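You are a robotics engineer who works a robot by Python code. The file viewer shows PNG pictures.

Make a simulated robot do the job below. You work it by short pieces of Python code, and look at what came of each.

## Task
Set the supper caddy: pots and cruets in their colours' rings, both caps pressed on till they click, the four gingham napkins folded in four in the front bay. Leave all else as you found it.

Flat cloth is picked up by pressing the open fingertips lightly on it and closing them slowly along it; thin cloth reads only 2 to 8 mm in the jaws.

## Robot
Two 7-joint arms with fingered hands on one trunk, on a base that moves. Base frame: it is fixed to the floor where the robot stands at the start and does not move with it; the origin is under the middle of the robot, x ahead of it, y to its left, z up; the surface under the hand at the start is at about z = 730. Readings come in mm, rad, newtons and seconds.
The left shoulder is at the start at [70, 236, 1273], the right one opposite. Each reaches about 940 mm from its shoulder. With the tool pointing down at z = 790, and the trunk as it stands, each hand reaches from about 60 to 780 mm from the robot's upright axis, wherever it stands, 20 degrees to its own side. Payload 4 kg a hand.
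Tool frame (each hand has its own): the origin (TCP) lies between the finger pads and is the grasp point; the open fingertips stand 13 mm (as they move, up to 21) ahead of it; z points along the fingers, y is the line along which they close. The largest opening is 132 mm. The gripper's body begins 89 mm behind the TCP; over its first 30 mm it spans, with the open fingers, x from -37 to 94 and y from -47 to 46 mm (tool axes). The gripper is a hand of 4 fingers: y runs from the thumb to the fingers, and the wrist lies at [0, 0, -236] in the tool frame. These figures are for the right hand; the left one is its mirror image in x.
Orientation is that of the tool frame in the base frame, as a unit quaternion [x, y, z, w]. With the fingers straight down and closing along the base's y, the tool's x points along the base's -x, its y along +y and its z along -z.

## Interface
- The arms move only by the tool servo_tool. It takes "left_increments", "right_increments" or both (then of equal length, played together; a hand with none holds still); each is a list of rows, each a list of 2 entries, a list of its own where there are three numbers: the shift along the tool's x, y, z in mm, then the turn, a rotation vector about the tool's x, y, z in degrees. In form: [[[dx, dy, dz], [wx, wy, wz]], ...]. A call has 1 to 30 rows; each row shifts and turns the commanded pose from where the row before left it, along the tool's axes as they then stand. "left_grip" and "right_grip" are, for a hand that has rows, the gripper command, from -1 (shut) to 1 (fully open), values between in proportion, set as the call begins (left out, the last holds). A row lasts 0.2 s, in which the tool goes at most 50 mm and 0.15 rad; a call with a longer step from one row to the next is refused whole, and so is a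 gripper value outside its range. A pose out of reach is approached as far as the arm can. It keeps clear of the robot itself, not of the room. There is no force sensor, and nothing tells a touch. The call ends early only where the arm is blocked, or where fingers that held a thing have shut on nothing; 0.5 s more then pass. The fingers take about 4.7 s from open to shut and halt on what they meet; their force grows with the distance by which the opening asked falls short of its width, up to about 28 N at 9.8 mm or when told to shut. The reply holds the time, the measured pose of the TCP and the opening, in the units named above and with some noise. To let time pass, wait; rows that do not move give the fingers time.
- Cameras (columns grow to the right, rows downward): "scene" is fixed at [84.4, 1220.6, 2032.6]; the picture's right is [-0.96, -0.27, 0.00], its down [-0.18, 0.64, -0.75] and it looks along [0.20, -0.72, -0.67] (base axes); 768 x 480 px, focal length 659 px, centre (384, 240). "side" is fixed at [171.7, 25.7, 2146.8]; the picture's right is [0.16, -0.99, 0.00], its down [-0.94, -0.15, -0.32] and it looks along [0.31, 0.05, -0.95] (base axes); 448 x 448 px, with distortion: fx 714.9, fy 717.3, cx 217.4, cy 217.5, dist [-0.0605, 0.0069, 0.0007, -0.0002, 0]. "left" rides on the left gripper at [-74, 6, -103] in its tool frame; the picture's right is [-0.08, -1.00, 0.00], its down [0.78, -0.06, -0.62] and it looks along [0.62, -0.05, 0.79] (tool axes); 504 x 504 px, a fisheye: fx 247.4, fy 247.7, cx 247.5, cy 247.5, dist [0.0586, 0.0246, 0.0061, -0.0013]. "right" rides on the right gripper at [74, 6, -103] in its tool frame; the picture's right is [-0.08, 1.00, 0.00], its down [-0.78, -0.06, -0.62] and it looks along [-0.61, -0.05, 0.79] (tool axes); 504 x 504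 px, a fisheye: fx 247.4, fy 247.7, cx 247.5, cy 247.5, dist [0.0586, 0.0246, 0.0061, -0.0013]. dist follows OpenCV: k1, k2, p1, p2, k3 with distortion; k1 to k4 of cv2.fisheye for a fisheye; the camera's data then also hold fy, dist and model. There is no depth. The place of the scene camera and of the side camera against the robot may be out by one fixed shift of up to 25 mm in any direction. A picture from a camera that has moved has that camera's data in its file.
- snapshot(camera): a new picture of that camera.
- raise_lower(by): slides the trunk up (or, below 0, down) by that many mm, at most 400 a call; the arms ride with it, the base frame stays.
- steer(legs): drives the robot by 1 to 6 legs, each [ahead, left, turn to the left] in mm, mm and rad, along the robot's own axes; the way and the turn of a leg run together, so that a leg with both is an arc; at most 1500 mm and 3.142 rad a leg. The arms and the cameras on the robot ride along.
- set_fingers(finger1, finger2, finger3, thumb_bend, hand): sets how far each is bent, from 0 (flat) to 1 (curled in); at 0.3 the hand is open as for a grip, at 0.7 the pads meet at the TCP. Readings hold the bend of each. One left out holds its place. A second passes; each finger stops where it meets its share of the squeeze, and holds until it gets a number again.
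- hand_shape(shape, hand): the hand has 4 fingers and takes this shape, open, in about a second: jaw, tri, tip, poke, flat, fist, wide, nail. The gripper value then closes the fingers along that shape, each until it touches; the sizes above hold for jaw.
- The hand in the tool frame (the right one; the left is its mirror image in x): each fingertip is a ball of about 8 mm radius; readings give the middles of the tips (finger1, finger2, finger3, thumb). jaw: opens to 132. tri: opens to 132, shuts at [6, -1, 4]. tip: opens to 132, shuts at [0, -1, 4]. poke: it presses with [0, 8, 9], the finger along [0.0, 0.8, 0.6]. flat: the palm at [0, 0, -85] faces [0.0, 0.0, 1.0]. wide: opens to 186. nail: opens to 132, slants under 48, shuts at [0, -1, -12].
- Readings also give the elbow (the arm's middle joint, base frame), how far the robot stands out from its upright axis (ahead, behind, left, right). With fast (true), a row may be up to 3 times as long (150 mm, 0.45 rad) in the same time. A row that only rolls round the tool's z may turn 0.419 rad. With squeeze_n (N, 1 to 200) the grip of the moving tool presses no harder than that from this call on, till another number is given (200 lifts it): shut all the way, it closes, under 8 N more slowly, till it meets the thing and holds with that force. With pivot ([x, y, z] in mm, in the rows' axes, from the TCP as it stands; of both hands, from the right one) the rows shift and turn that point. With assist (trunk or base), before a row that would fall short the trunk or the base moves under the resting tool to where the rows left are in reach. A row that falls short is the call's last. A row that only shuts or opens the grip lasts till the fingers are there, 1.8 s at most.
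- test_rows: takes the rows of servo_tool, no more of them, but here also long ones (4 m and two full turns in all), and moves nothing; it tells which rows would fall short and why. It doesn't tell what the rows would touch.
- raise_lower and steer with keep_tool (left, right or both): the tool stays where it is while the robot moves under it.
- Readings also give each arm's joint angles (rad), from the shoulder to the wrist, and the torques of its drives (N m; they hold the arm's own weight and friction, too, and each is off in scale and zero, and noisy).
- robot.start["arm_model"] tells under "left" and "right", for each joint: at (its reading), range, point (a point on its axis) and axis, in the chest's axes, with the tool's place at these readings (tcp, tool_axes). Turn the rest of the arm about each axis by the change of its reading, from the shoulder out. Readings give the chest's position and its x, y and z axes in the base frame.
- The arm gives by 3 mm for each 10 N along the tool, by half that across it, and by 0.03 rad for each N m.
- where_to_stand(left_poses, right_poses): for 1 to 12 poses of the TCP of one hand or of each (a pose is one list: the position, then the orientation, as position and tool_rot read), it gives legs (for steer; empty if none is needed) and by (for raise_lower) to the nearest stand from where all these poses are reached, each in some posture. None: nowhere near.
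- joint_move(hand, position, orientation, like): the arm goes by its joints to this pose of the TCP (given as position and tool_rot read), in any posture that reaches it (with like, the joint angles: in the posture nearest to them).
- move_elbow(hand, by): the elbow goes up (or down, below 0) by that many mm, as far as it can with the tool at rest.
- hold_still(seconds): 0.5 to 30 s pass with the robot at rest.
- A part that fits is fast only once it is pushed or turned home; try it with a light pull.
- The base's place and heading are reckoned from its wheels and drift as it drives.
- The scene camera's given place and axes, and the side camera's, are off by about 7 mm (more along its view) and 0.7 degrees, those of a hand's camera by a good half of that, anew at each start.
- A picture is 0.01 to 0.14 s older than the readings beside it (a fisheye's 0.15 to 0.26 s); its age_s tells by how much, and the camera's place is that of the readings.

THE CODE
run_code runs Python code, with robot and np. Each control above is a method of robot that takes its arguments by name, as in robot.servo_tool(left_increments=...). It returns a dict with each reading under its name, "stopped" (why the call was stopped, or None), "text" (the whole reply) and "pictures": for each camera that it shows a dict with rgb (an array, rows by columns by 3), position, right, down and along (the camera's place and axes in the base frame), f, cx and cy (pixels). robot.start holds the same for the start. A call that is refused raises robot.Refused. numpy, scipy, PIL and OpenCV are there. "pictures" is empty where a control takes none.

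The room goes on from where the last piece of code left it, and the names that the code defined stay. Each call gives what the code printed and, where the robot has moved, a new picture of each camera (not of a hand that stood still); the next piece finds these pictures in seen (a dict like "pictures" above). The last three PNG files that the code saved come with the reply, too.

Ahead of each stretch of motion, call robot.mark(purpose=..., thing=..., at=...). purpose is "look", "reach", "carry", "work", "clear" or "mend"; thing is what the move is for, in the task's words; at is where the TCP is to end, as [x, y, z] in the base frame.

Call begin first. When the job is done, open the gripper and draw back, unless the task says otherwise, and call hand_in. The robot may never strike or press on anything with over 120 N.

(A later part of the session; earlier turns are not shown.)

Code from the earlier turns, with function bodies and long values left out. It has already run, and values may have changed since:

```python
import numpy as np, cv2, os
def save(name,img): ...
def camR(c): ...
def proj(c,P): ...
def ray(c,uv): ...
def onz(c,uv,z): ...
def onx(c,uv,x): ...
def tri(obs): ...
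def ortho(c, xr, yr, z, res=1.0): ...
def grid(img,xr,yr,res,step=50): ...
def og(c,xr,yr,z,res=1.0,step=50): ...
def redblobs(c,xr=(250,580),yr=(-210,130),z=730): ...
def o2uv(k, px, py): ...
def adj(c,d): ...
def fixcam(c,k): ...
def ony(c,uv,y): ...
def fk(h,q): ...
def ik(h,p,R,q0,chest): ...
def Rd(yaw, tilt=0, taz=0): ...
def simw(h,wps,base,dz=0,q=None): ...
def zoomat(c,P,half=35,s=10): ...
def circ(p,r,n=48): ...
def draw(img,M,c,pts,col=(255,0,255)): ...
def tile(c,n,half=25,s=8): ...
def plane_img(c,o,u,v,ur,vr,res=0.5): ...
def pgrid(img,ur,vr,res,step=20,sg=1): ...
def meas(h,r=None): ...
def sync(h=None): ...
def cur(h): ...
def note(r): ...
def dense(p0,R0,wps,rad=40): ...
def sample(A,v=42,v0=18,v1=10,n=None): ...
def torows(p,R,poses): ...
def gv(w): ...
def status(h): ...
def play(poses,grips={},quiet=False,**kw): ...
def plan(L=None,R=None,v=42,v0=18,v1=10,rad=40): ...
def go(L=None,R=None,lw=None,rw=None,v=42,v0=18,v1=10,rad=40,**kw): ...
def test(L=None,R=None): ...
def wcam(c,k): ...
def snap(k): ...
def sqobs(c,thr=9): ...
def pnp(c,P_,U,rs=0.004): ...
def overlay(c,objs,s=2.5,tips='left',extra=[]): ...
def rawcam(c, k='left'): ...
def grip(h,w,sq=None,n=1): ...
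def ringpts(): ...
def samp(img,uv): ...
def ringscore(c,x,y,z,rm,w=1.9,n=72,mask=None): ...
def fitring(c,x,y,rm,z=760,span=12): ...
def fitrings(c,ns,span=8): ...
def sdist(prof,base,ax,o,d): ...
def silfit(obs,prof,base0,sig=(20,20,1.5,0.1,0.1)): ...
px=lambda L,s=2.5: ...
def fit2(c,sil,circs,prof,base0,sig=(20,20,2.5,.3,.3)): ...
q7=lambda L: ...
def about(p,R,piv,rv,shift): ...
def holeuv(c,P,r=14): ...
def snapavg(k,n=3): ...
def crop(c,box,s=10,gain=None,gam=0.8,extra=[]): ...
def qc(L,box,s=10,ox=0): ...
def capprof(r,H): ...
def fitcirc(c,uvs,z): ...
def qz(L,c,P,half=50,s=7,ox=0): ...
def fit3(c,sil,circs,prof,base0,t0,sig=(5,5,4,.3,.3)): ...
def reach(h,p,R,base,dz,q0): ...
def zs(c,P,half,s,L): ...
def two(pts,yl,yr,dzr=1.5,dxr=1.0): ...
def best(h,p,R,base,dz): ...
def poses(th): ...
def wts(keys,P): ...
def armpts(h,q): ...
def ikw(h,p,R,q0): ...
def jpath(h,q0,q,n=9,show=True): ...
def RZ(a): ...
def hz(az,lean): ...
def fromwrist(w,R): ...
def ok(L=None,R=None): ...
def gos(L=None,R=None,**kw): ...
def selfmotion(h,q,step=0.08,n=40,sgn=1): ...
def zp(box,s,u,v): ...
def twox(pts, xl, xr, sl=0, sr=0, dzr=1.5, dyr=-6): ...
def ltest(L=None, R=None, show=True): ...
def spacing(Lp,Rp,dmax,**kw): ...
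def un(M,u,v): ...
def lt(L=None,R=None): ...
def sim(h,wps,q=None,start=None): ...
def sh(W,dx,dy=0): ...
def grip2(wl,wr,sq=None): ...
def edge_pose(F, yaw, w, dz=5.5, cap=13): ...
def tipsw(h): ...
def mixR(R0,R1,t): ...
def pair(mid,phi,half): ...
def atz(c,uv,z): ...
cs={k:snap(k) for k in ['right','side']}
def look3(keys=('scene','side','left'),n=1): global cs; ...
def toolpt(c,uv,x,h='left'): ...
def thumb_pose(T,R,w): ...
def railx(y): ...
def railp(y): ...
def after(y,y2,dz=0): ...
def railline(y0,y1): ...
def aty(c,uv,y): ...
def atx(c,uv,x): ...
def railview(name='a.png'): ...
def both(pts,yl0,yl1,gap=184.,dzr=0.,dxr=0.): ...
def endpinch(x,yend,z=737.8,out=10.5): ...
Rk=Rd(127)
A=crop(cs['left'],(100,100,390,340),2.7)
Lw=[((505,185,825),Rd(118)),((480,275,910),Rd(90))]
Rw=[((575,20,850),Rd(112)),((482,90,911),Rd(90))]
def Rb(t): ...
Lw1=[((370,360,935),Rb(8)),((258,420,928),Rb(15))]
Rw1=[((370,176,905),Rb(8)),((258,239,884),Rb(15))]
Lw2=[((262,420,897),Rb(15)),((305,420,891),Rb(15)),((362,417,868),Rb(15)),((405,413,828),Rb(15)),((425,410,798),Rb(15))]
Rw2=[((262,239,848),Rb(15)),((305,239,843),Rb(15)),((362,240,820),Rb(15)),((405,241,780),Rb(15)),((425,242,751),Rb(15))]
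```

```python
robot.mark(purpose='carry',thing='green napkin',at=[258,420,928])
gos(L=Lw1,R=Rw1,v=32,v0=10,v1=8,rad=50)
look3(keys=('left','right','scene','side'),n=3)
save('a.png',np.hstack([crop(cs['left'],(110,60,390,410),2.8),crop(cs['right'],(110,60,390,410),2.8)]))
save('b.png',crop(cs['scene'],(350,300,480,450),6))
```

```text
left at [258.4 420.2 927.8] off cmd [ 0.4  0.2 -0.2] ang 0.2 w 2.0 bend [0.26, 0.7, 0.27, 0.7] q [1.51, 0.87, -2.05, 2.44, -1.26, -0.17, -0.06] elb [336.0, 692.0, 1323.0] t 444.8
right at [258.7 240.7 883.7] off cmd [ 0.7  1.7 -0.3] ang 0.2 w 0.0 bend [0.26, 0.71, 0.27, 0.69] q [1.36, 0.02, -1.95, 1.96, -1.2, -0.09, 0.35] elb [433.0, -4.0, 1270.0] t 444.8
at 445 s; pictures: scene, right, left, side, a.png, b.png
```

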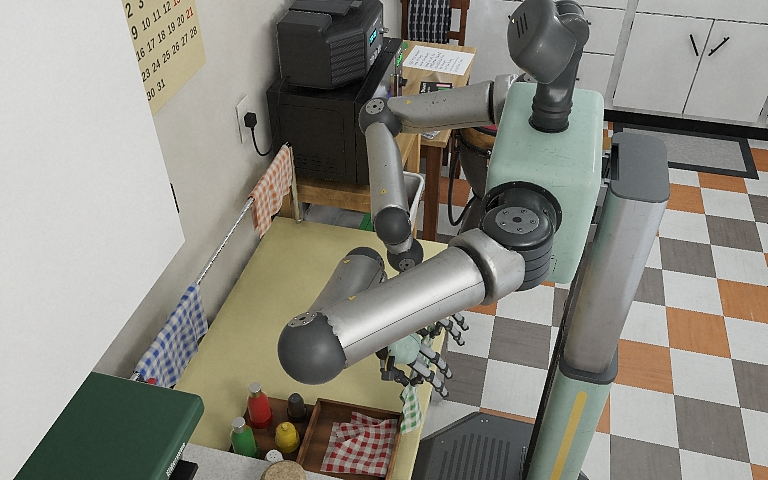

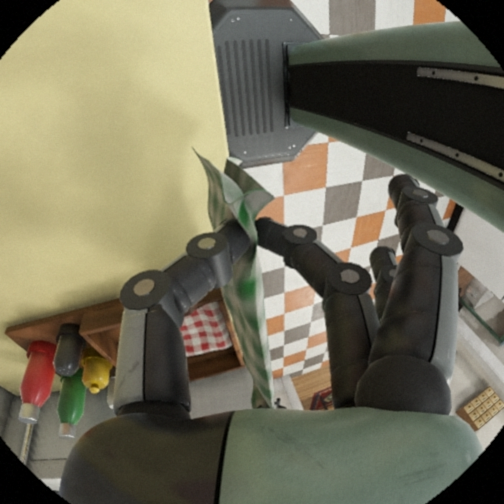

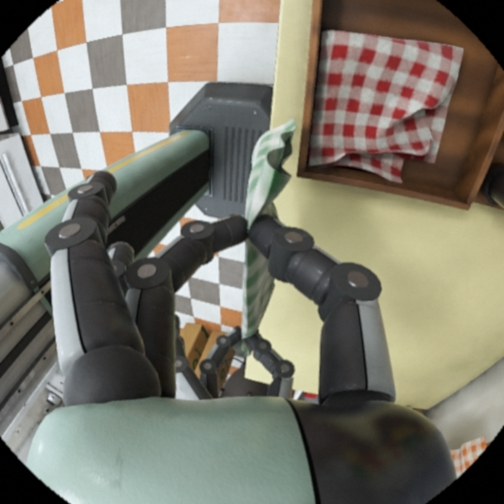

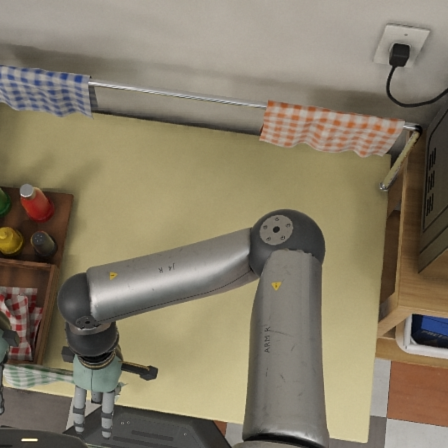

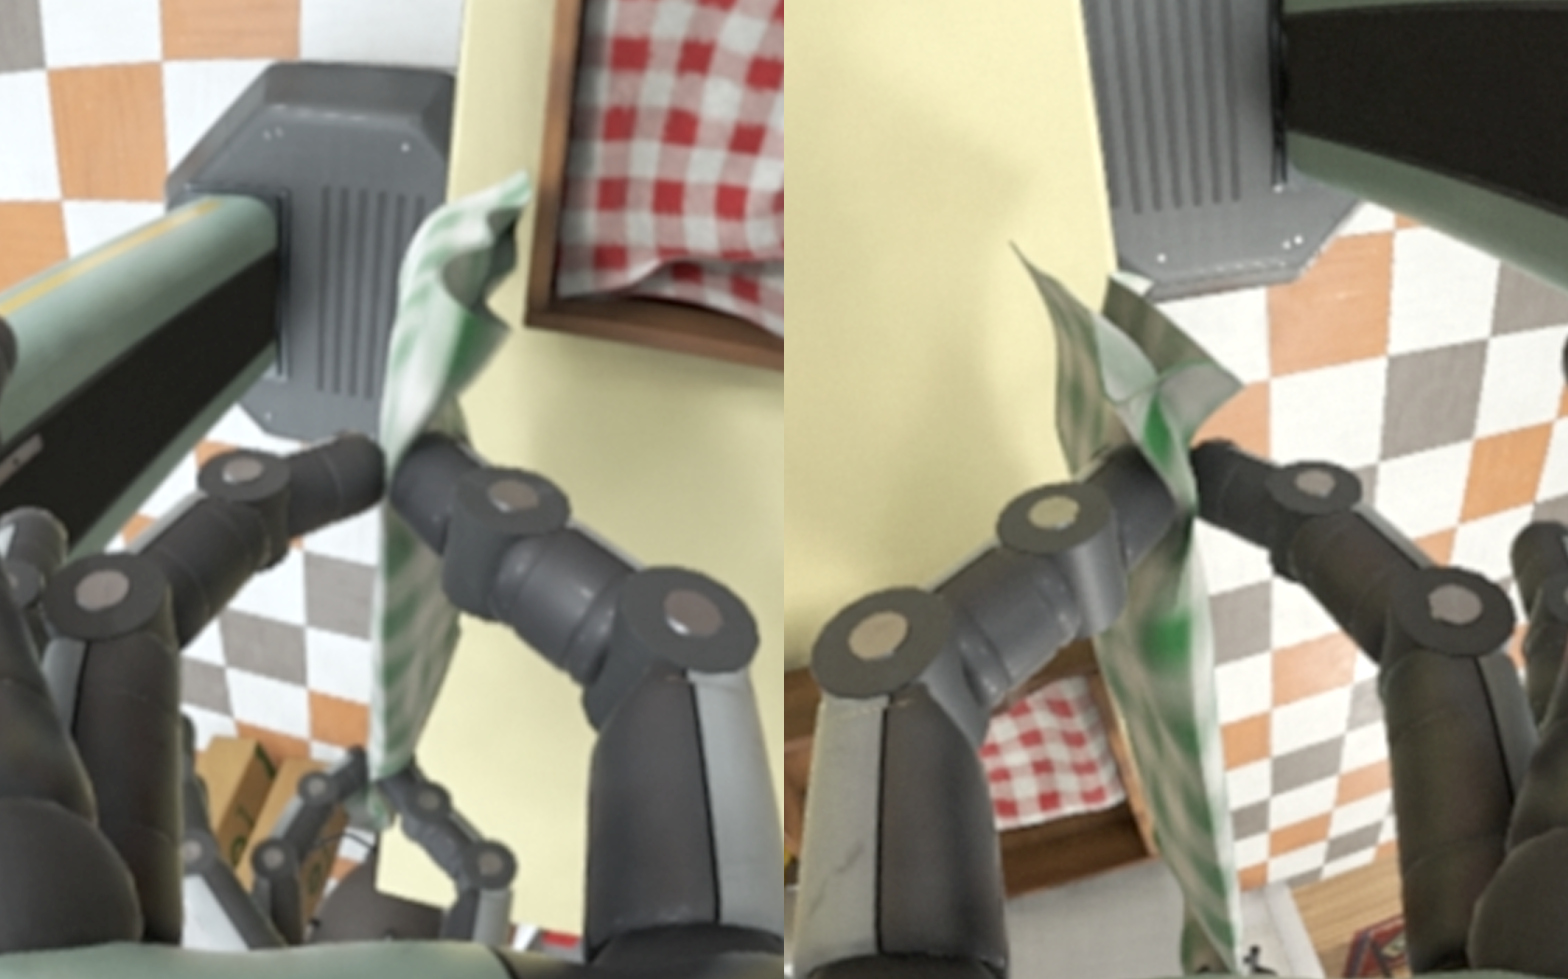

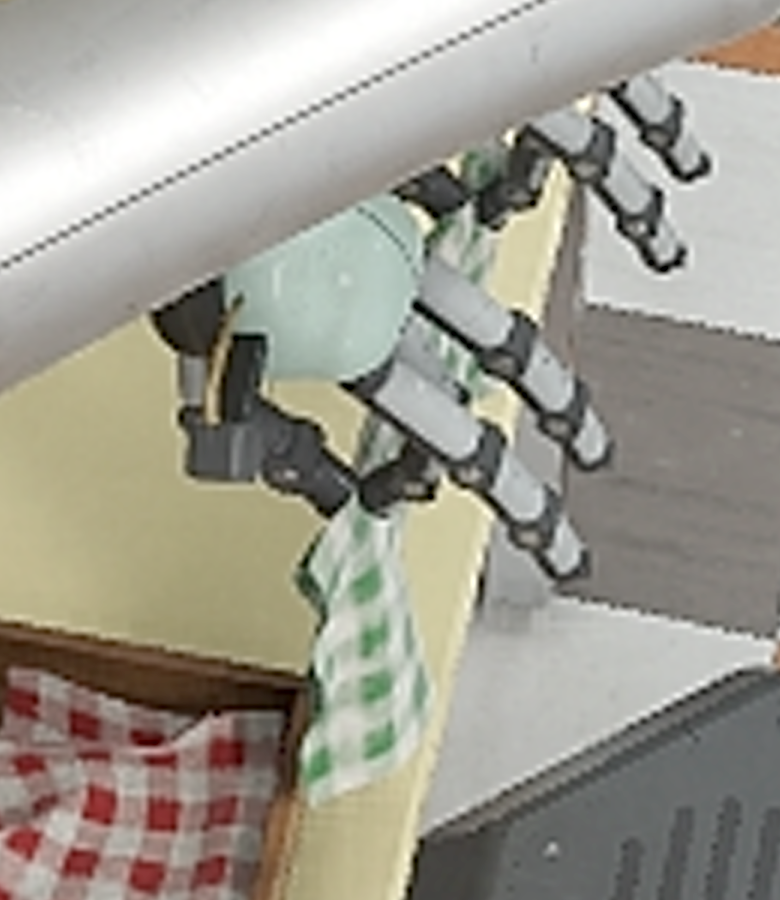

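```python
print(Lw2); print(Rw2)
status('left'); status('right')
```

```text
[((262, 420, 897), array([[-0. , -1. , -0.3],
       [-1. ,  0. ,  0. ],
       [ 0. ,  0.3, -1. ]])), ((305, 420, 891), array([[-0. , -1. , -0.3],
       [-1. ,  0. ,  0. ],
       [ 0. ,  0.3, -1. ]])), ((362, 417, 868), array([[-0. , -1. , -0.3],
       [-1. ,  0. ,  0. ],
       [ 0. ,  0.3, -1. ]])), ((405, 413, 828), array([[-0. , -1. , -0.3],
       [-1. ,  0. ,  0. ],
       [ 0. ,  0.3, -1. ]])), ((425, 410, 798), array([[-0. , -1. , -0.3],
       [-1. ,  0. ,  0. ],
       [ 0. ,  0.3, -1. ]]))]
[((262, 239, 848), array([[-0. , -1. , -0.3],
       [-1. ,  0. ,  0. ],
       [ 0. ,  0.3, -1. ]])), ((305, 239, 843), array([[-0. , -1. , -0.3],
       [-1. ,  0. ,  0. ],
       [ 0. ,  0.3, -1. ]])), ((362, 240, 820), array([[-0. , -1. , -0.3],
       [-1. ,  0. ,  0. ],
       [ 0. ,  0.3, -1. ]])), ((405, 241, 780), array([[-0. , -1. , -0.3],
       [-1. ,  0. ,  0. ],
       [ 0. ,  0.3, -1. ]])), ((425, 242, 751), array([[-0. , -1. , -0.3],
       [-1. ,  0. ,  0. ],
       [ 0. ,  0.3, -1. ]]))]
left at [258.4 420.2 927.8] off cmd [ 0.4  0.2 -0.2] ang 0.2 w 2.0 bend [0.26, 0.7, 0.27, 0.7] q [1.51, 0.87, -2.05, 2.44, -1.26, -0.17, -0.06] elb [336.0, 692.0, 1323.0] t 444.8
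right at [258.7 240.7 883.7] off cmd [ 0.7  1.7 -0.3] ang 0.2 w 0.0 bend [0.26, 0.71, 0.27, 0.69] q [1.36, 0.02, -1.95, 1.96, -1.2, -0.09, 0.35] elb [433.0, -4.0, 1270.0] t 444.8
at 445 s; pictures: none, as the robot has not moved
```

```python
look3(('scene','side','left','right'),2)
print({k:v['rgb'].shape for k,v in cs.items()})
from PIL import Image
a=cv2.resize(cs['scene']['rgb'].astype(np.uint8),None,fx=1.6,fy=1.6,interpolation=cv2.INTER_CUBIC)
Image.fromarray(a).save('a.png')
b=np.hstack([cs['left']['rgb'],cs['right']['rgb']]).astype(np.uint8)
Image.fromarray(cv2.resize(b,None,fx=1.5,fy=1.5,interpolation=cv2.INTER_CUBIC)).save('b.png')
Image.fromarray(cv2.resize(cs['side']['rgb'].astype(np.uint8),None,fx=2,fy=2,interpolation=cv2.INTER_CUBIC)).save('c.png')
```

```text
{'scene': (480, 768, 3), 'side': (448, 448, 3), 'left': (504, 504, 3), 'right': (504, 504, 3)}
at 445 s; pictures: a.png, b.png, c.png
```

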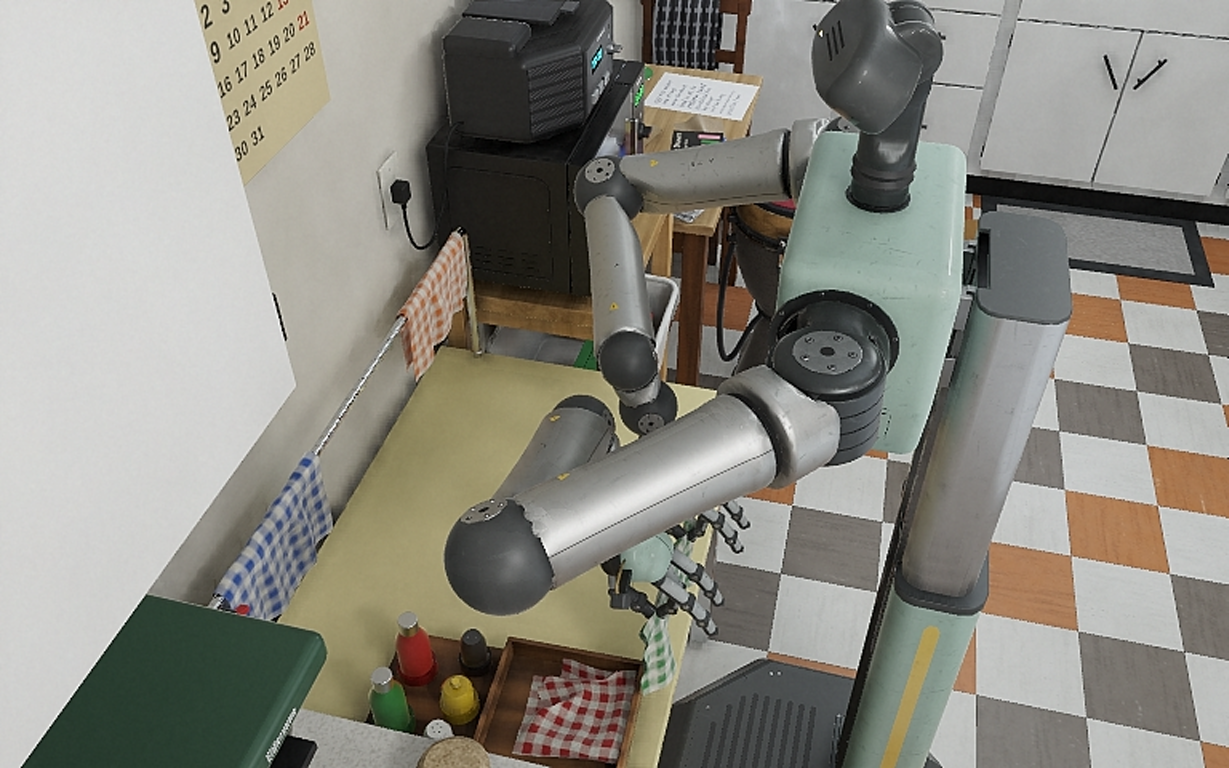

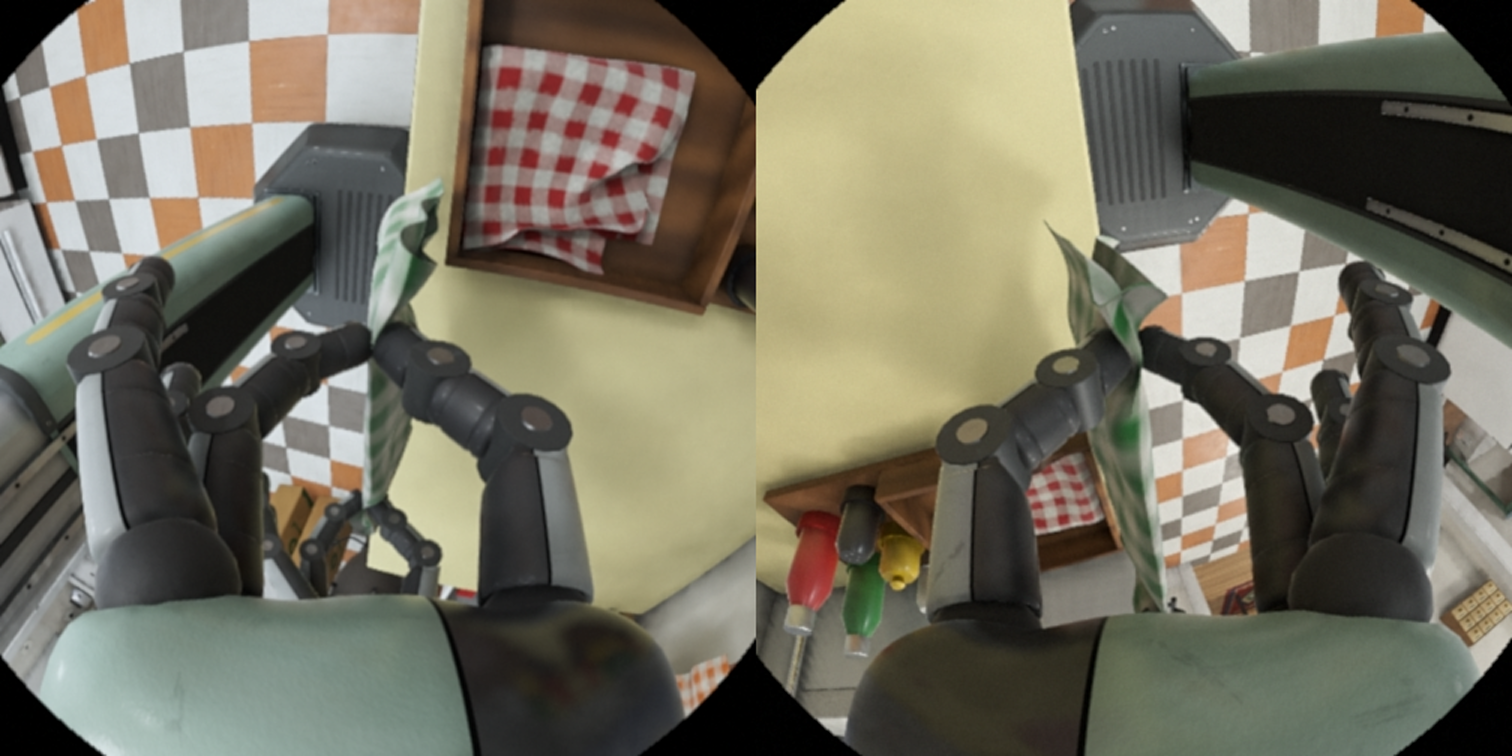

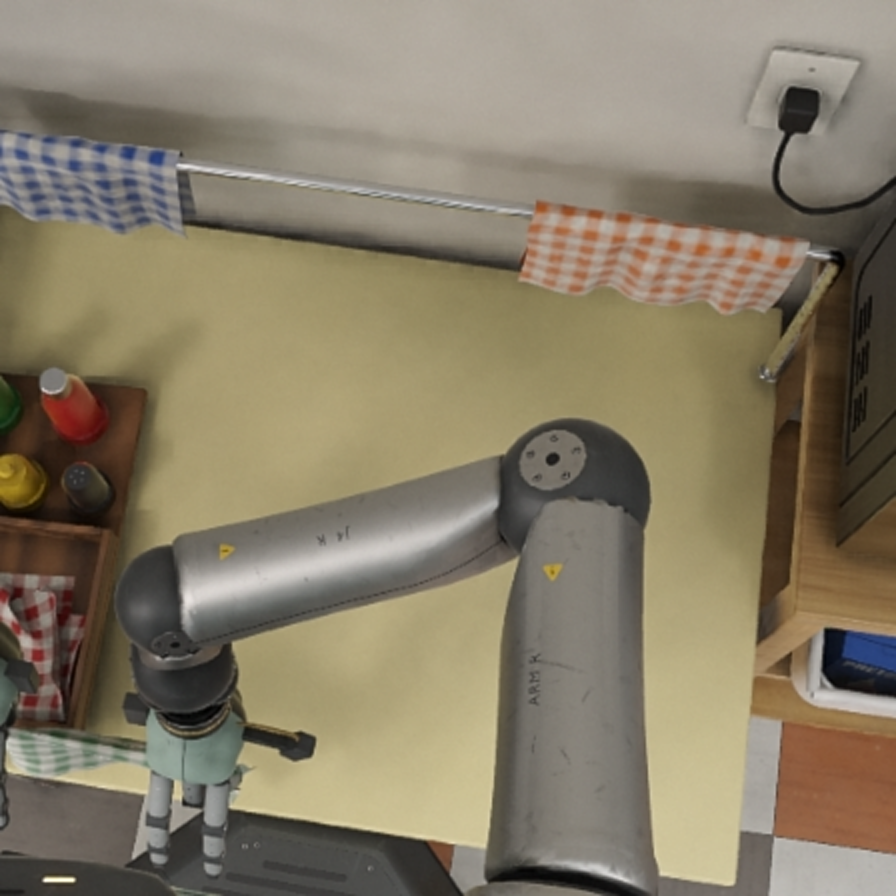

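```python
robot.mark(purpose='work',thing='green napkin (first fold, laid with its end across the bay wall)',at=[425,410,798])
gos(L=Lw2[:4],R=Rw2[:4],v=20,v0=14,v1=12)
look3(('scene','side','left','right'),2)
b=np.hstack([cs['left']['rgb'],cs['right']['rgb']]).astype(np.uint8)
save('b.png',cv2.resize(b,None,fx=1.5,fy=1.5,interpolation=cv2.INTER_CUBIC))
save('a.png',crop(cs['scene'],(280,280,480,480),5))
```

```text
left at [404.7 412.8 827. ] off cmd [-0.3 -0.2 -1. ] ang 0.2 w 2.0 bend [0.26, 0.7, 0.27, 0.7] q [1.38, 0.65, -2.05, 1.78, -1.13, -0.04, -0.47] elb [378.0, 632.0, 1284.0] t 448.1
right at [405.9 241.7 780. ] off cmd [0.9 0.7 0. ] ang 0.2 w 0.0 bend [0.26, 0.71, 0.27, 0.69] q [1.28, -0.06, -2.1, 1.29, -1.05, 0.11, -0.18] elb [421.0, 19.0, 1240.0] t 448.1
at 448 s; pictures: scene, right, left, side, b.png, a.png
```

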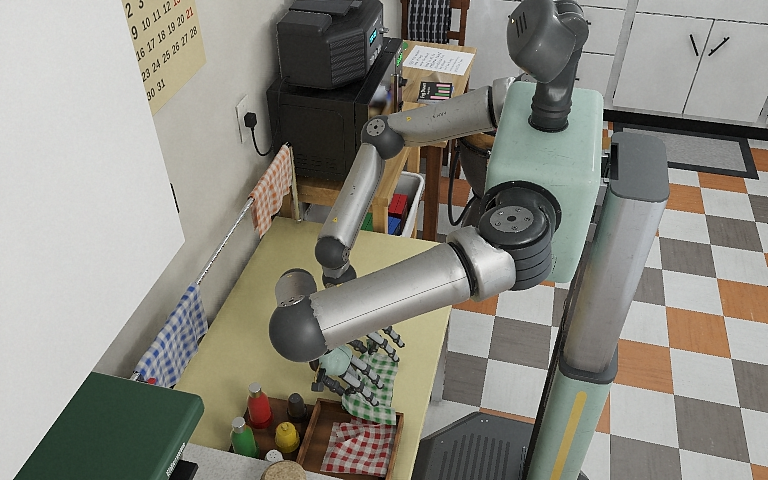

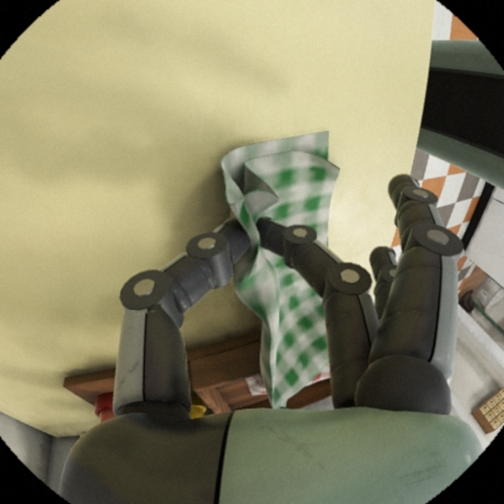

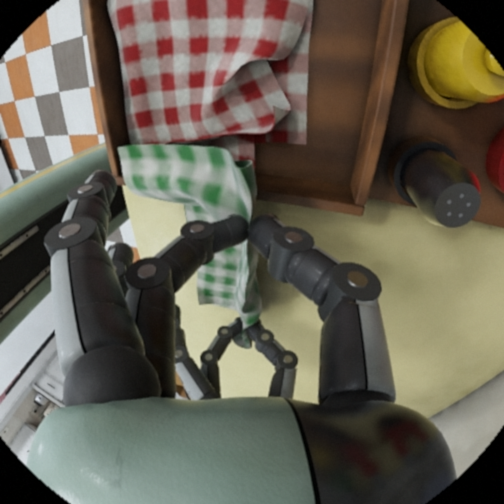

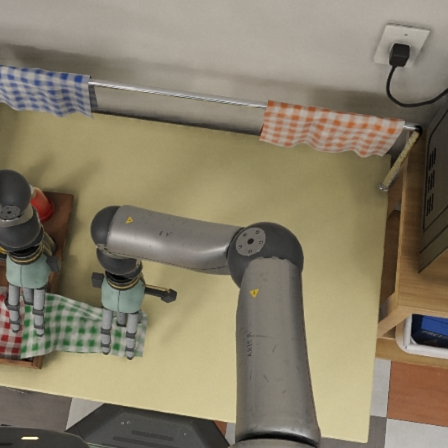

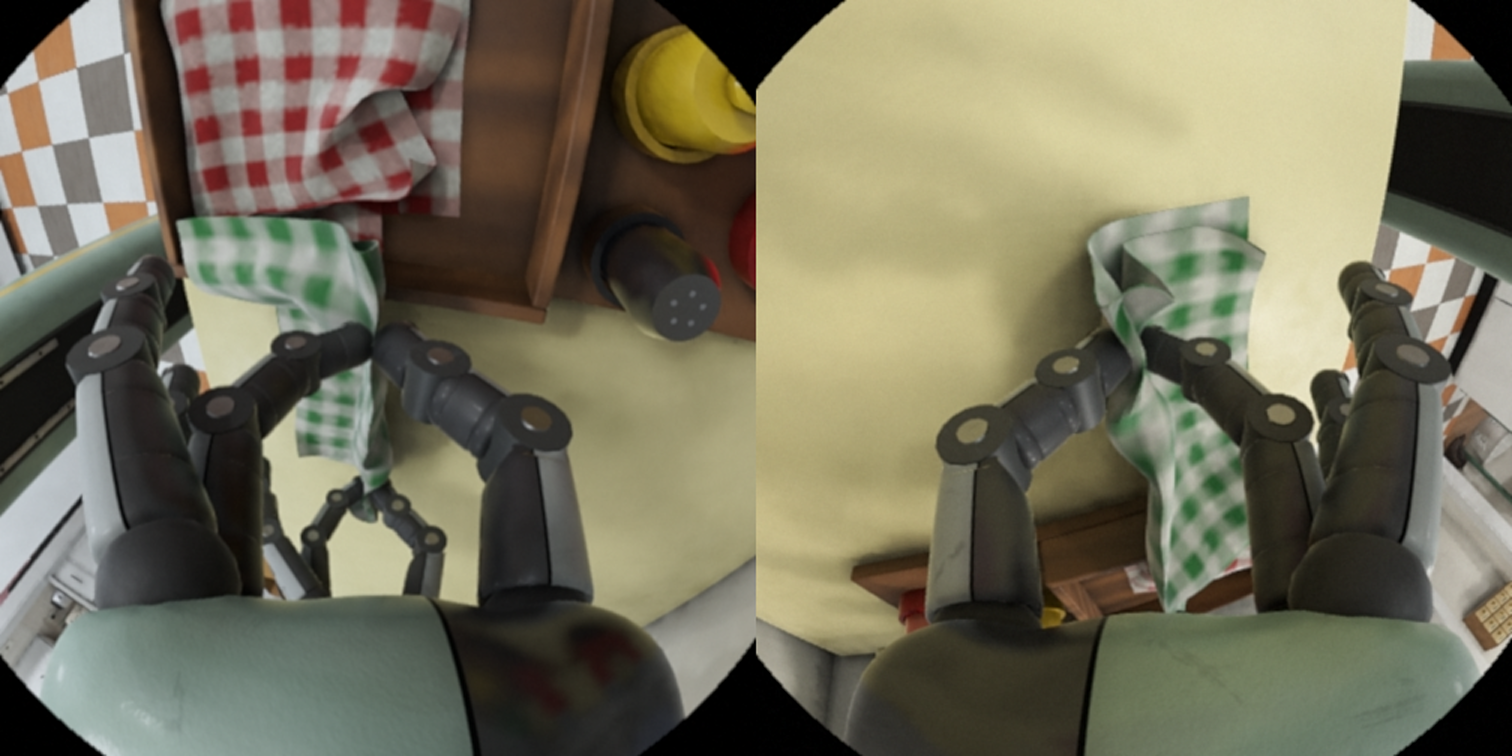

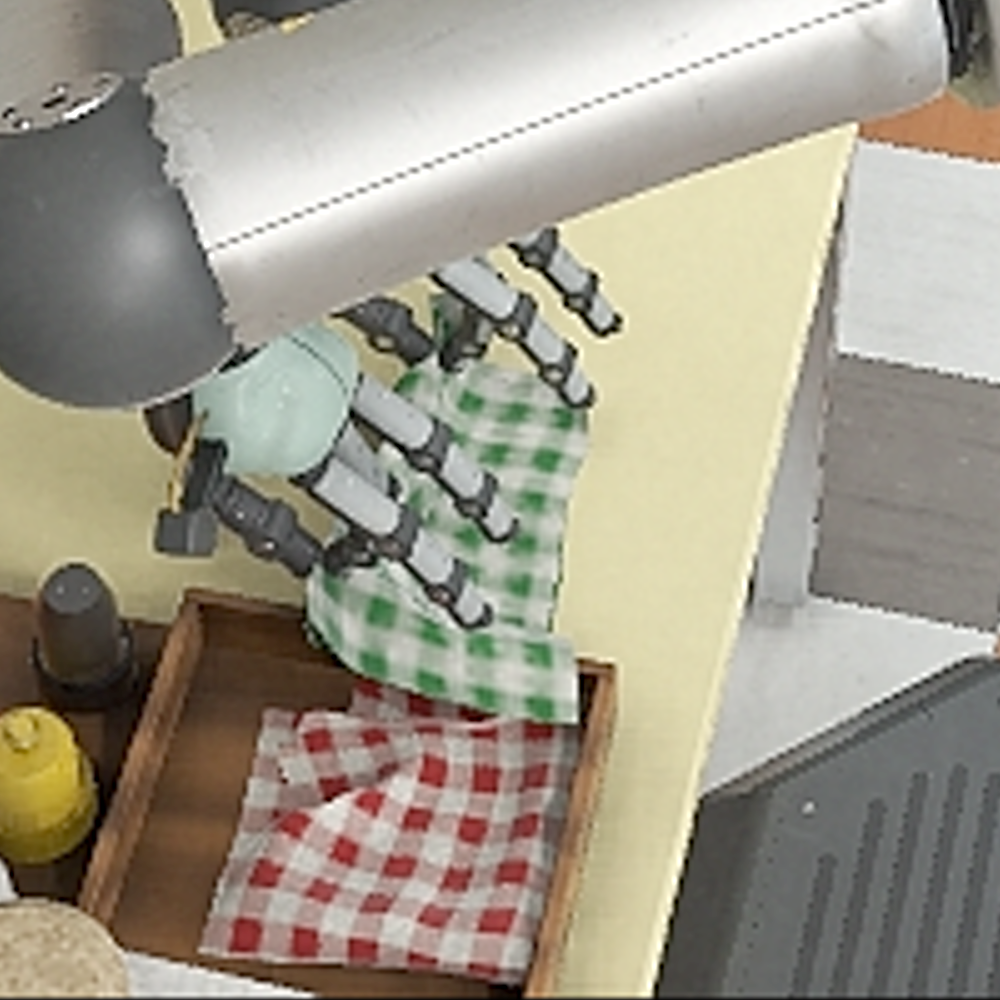

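```python
c=cs['left']
for uv in [(120,147),(145,143),(215,147),(232,158),(253,161),(185,206),(197,305)]:
    print(uv,[np.round(atz(c,uv,z)).tolist() for z in (730,765,778,790)])
c=cs['scene']
for uv in [(579,722),(572,637),(470,712),(380,680),(552,625),(590,410),(555,560)]:
    u=(280+uv[0]/5,280+uv[1]/5); print(uv,[np.round(atz(c,u,z)).tolist() for z in (730,765,778,790)])
save('a.png',og(cs['left'],(250,480),(340,560),778,res=0.25,step=20))
save('b.png',og(cs['side'],(230,500),(180,520),740,res=0.33,step=20))
```

```text
(120, 147) [[242.0, 419.0, 730.0], [274.0, 430.0, 765.0], [286.0, 435.0, 778.0], [297.0, 438.0, 790.0]]
(145, 143) [[275.0, 425.0, 730.0], [301.0, 435.0, 765.0], [311.0, 439.0, 778.0], [320.0, 442.0, 790.0]]
(215, 147) [[347.0, 427.0, 730.0], [361.0, 437.0, 765.0], [366.0, 441.0, 778.0], [371.0, 444.0, 790.0]]
(232, 158) [[363.0, 419.0, 730.0], [374.0, 430.0, 765.0], [378.0, 435.0, 778.0], [382.0, 438.0, 790.0]]
(253, 161) [[382.0, 419.0, 730.0], [389.0, 430.0, 765.0], [392.0, 435.0, 778.0], [395.0, 439.0, 790.0]]
(185, 206) [[315.0, 363.0, 730.0], [334.0, 384.0, 765.0], [342.0, 392.0, 778.0], [348.0, 399.0, 790.0]]
(197, 305) [[319.0, 208.0, 730.0], [338.0, 256.0, 765.0], [345.0, 274.0, 778.0], [351.0, 291.0, 790.0]]
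(579, 722) [[286.0, 403.0, 730.0], [281.0, 425.0, 765.0], [279.0, 433.0, 778.0], [277.0, 441.0, 790.0]]
(572, 637) [[301.0, 360.0, 730.0], [295.0, 383.0, 765.0], [293.0, 392.0, 778.0], [291.0, 400.0, 790.0]]
(470, 712) [[335.0, 411.0, 730.0], [329.0, 433.0, 765.0], [326.0, 441.0, 778.0], [324.0, 449.0, 790.0]]
(380, 680) [[380.0, 406.0, 730.0], [372.0, 428.0, 765.0], [369.0, 436.0, 778.0], [367.0, 443.0, 790.0]]
(552, 625) [[311.0, 356.0, 730.0], [305.0, 379.0, 765.0], [303.0, 388.0, 778.0], [301.0, 396.0, 790.0]]
(590, 410) [[326.0, 229.0, 730.0], [319.0, 256.0, 765.0], [317.0, 266.0, 778.0], [315.0, 275.0, 790.0]]
(555, 560) [[319.0, 320.0, 730.0], [313.0, 345.0, 765.0], [311.0, 354.0, 778.0], [309.0, 362.0, 790.0]]
at 448 s; pictures: a.png, b.png
```

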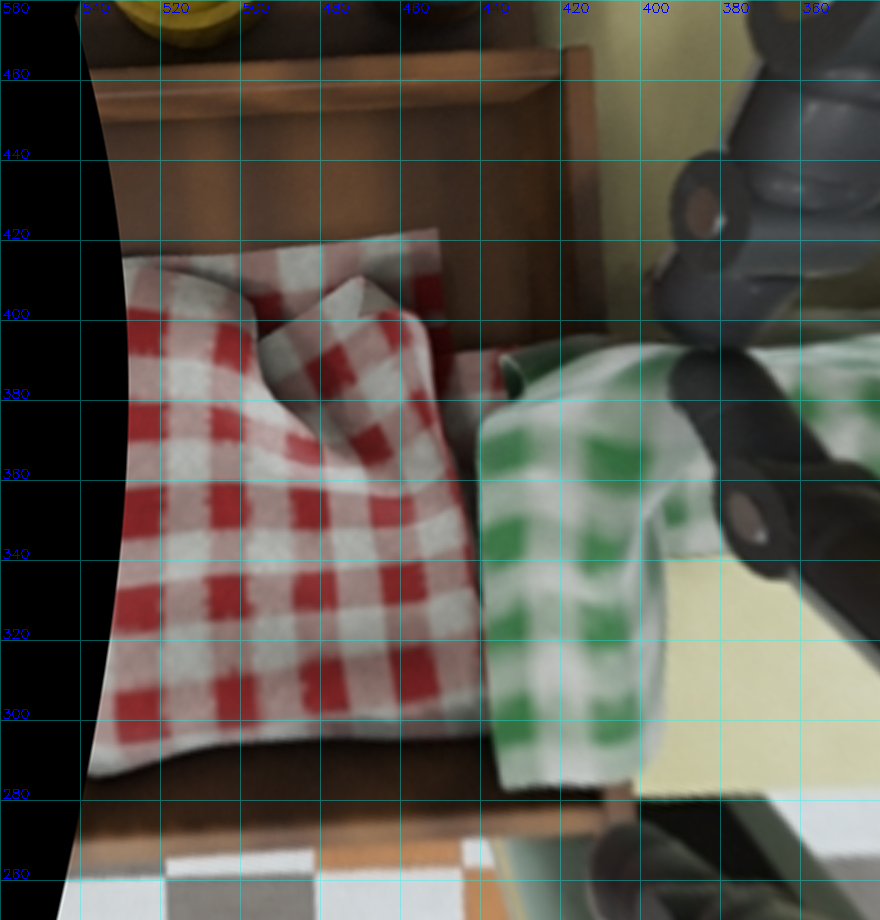

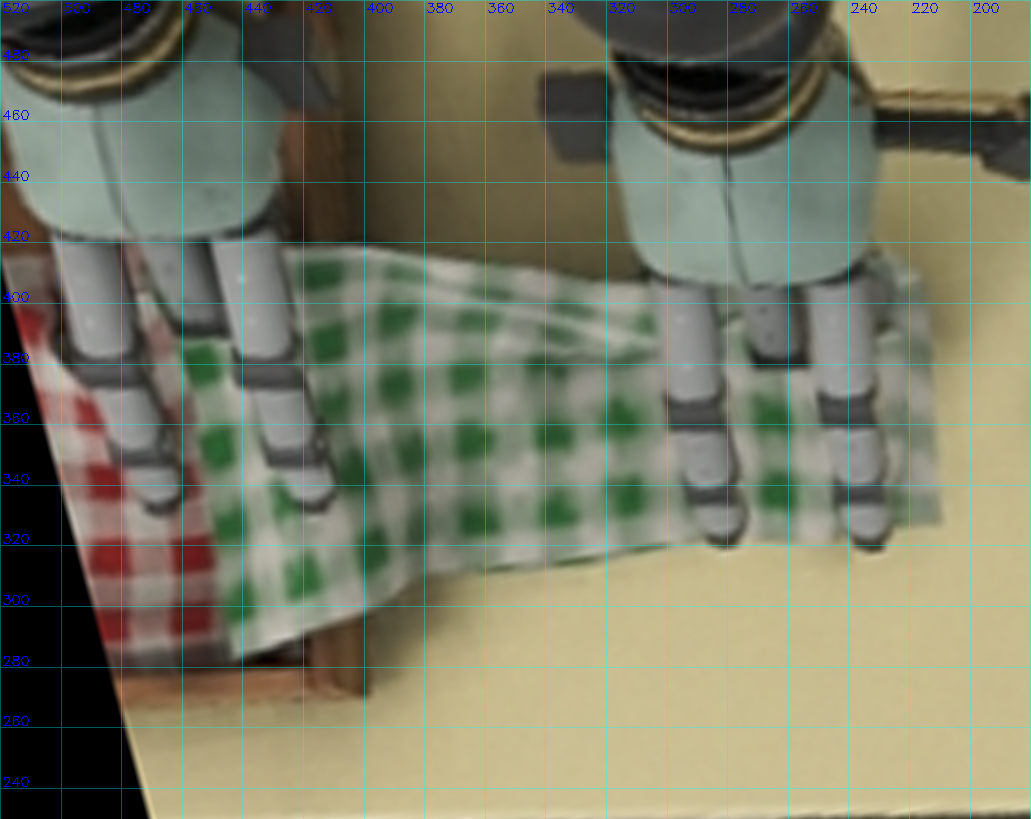

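```python
gos(L=[((424,411,797),Rb(15))],R=[((425,241,750),Rb(15))],v=16,v0=12,v1=8)
look3(('scene','side','left','right'),2)
b=np.hstack([cs['left']['rgb'],cs['right']['rgb']]).astype(np.uint8)
save('b.png',cv2.resize(b,None,fx=1.5,fy=1.5,interpolation=cv2.INTER_CUBIC))
save('a.png',crop(cs['scene'],(280,280,480,480),5))
```

```text
left at [424.1 411.2 796.8] off cmd [ 0.1  0.2 -0.2] ang 0.2 w 2.0 bend [0.26, 0.7, 0.27, 0.7] q [1.35, 0.59, -2.09, 1.64, -1.08, -0.0, -0.53] elb [387.0, 613.0, 1270.0] t 449.1
right at [426.4 242.4 749.5] off cmd [ 1.4  1.4 -0.5] ang 0.2 w 0.0 bend [0.26, 0.71, 0.27, 0.69] q [1.23, -0.11, -2.14, 1.11, -1.02, 0.16, -0.27] elb [412.0, 37.0, 1222.0] t 449.1
at 449 s; pictures: scene, right, left, side, b.png, a.png
```

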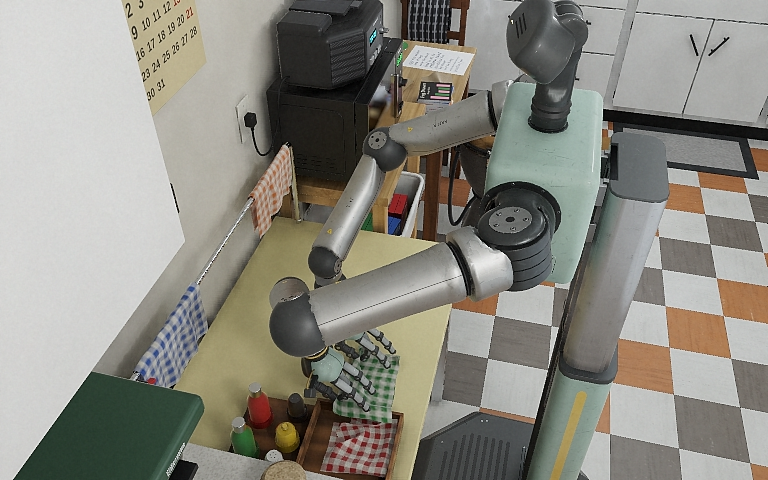

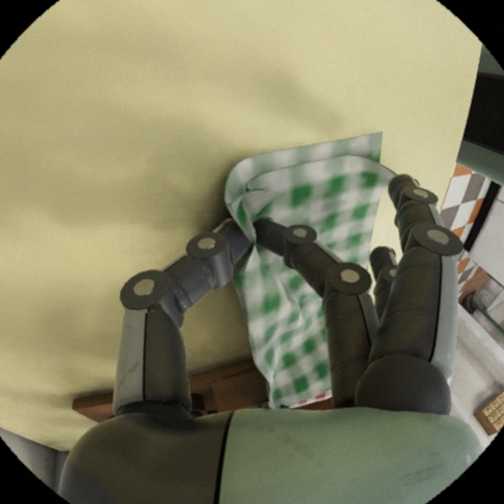

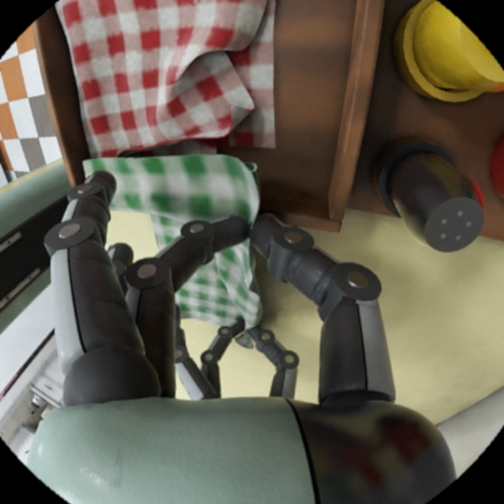

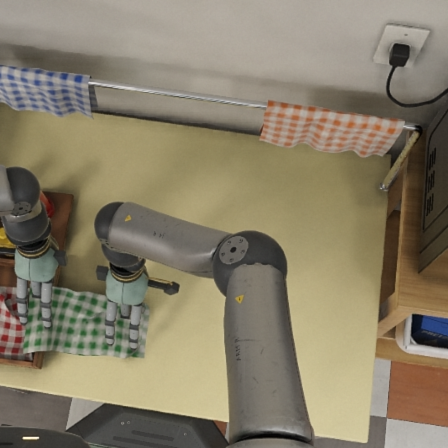

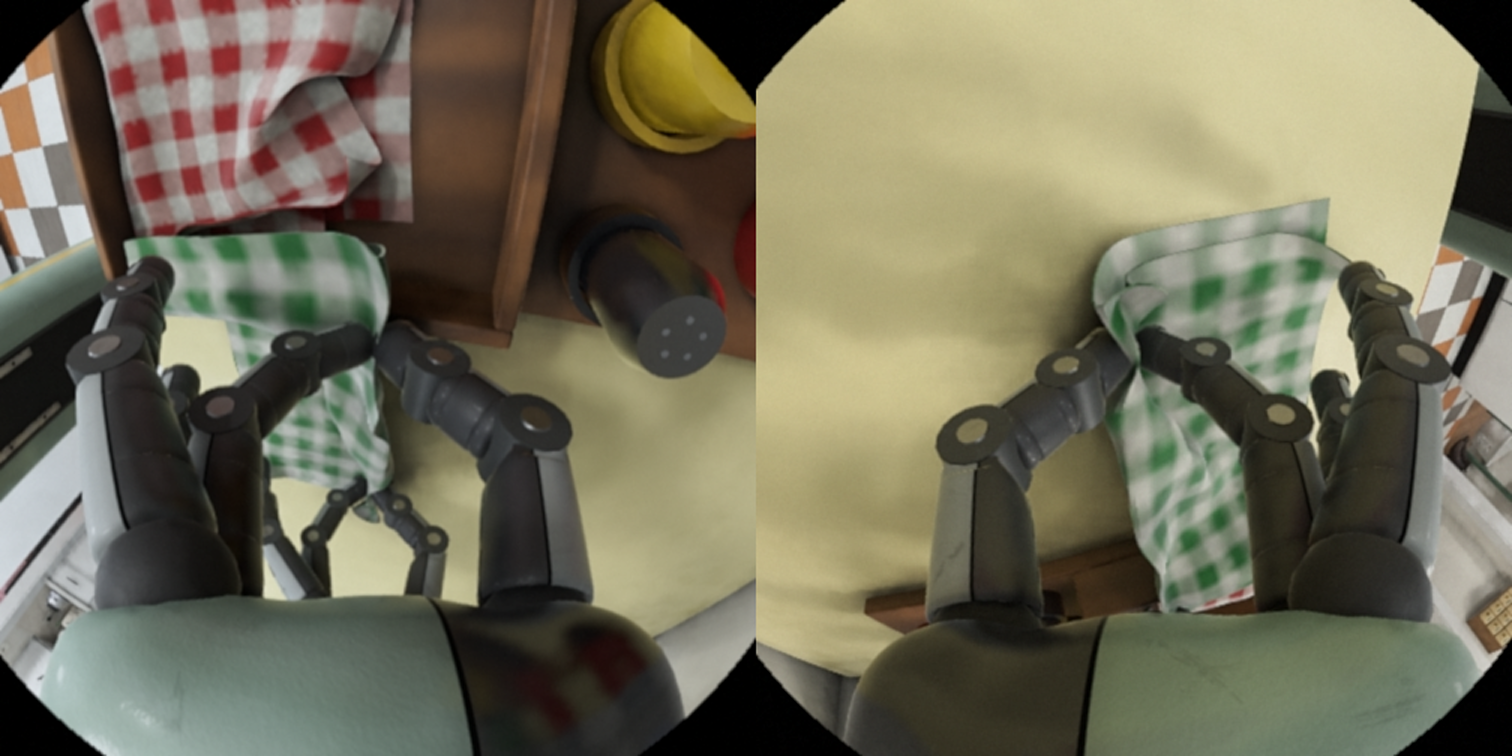

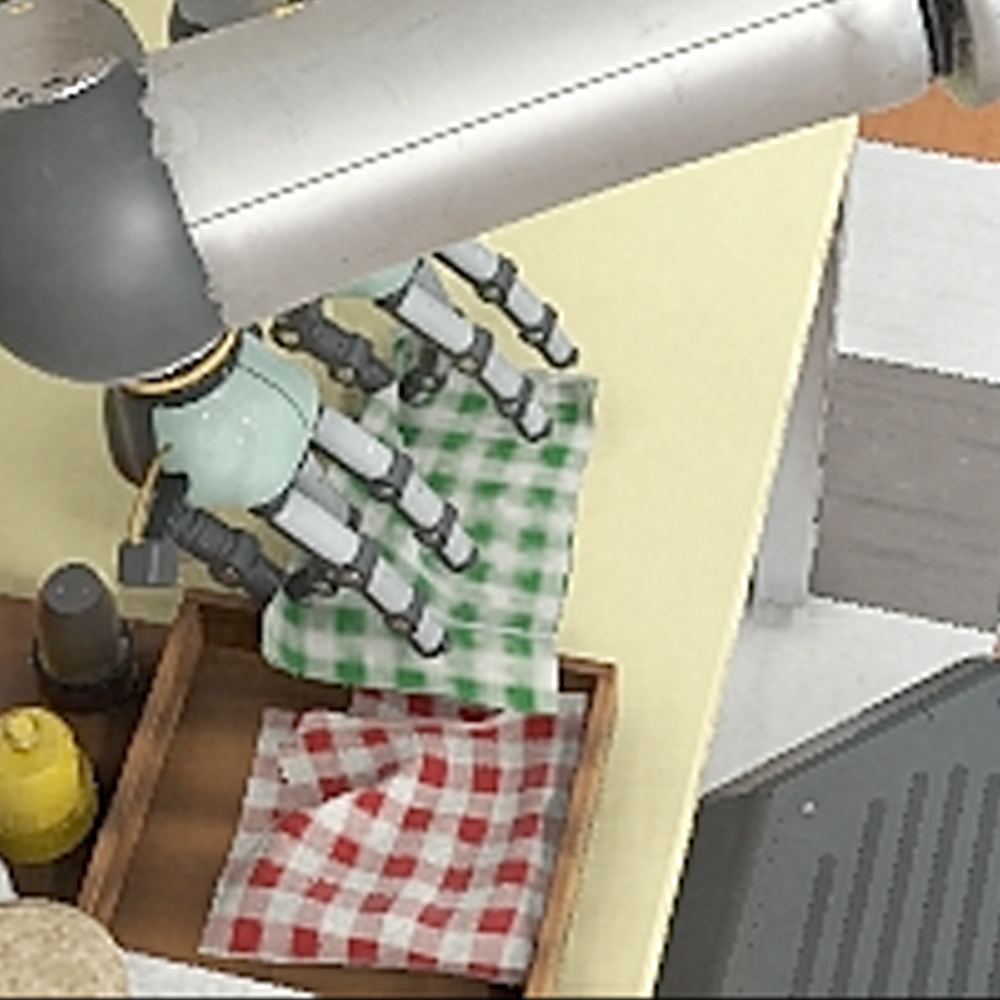

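```python
save('a.png',og(cs['left'],(270,470),(360,500),778,res=0.2,step=20))
save('b.png',og(cs['scene'],(250,480),(330,520),778,res=0.25,step=20))
save('c.png',og(cs['right'],(280,470),(160,330),731,res=0.2,step=20))
```

```text
at 449 s; pictures: a.png, b.png, c.png
```

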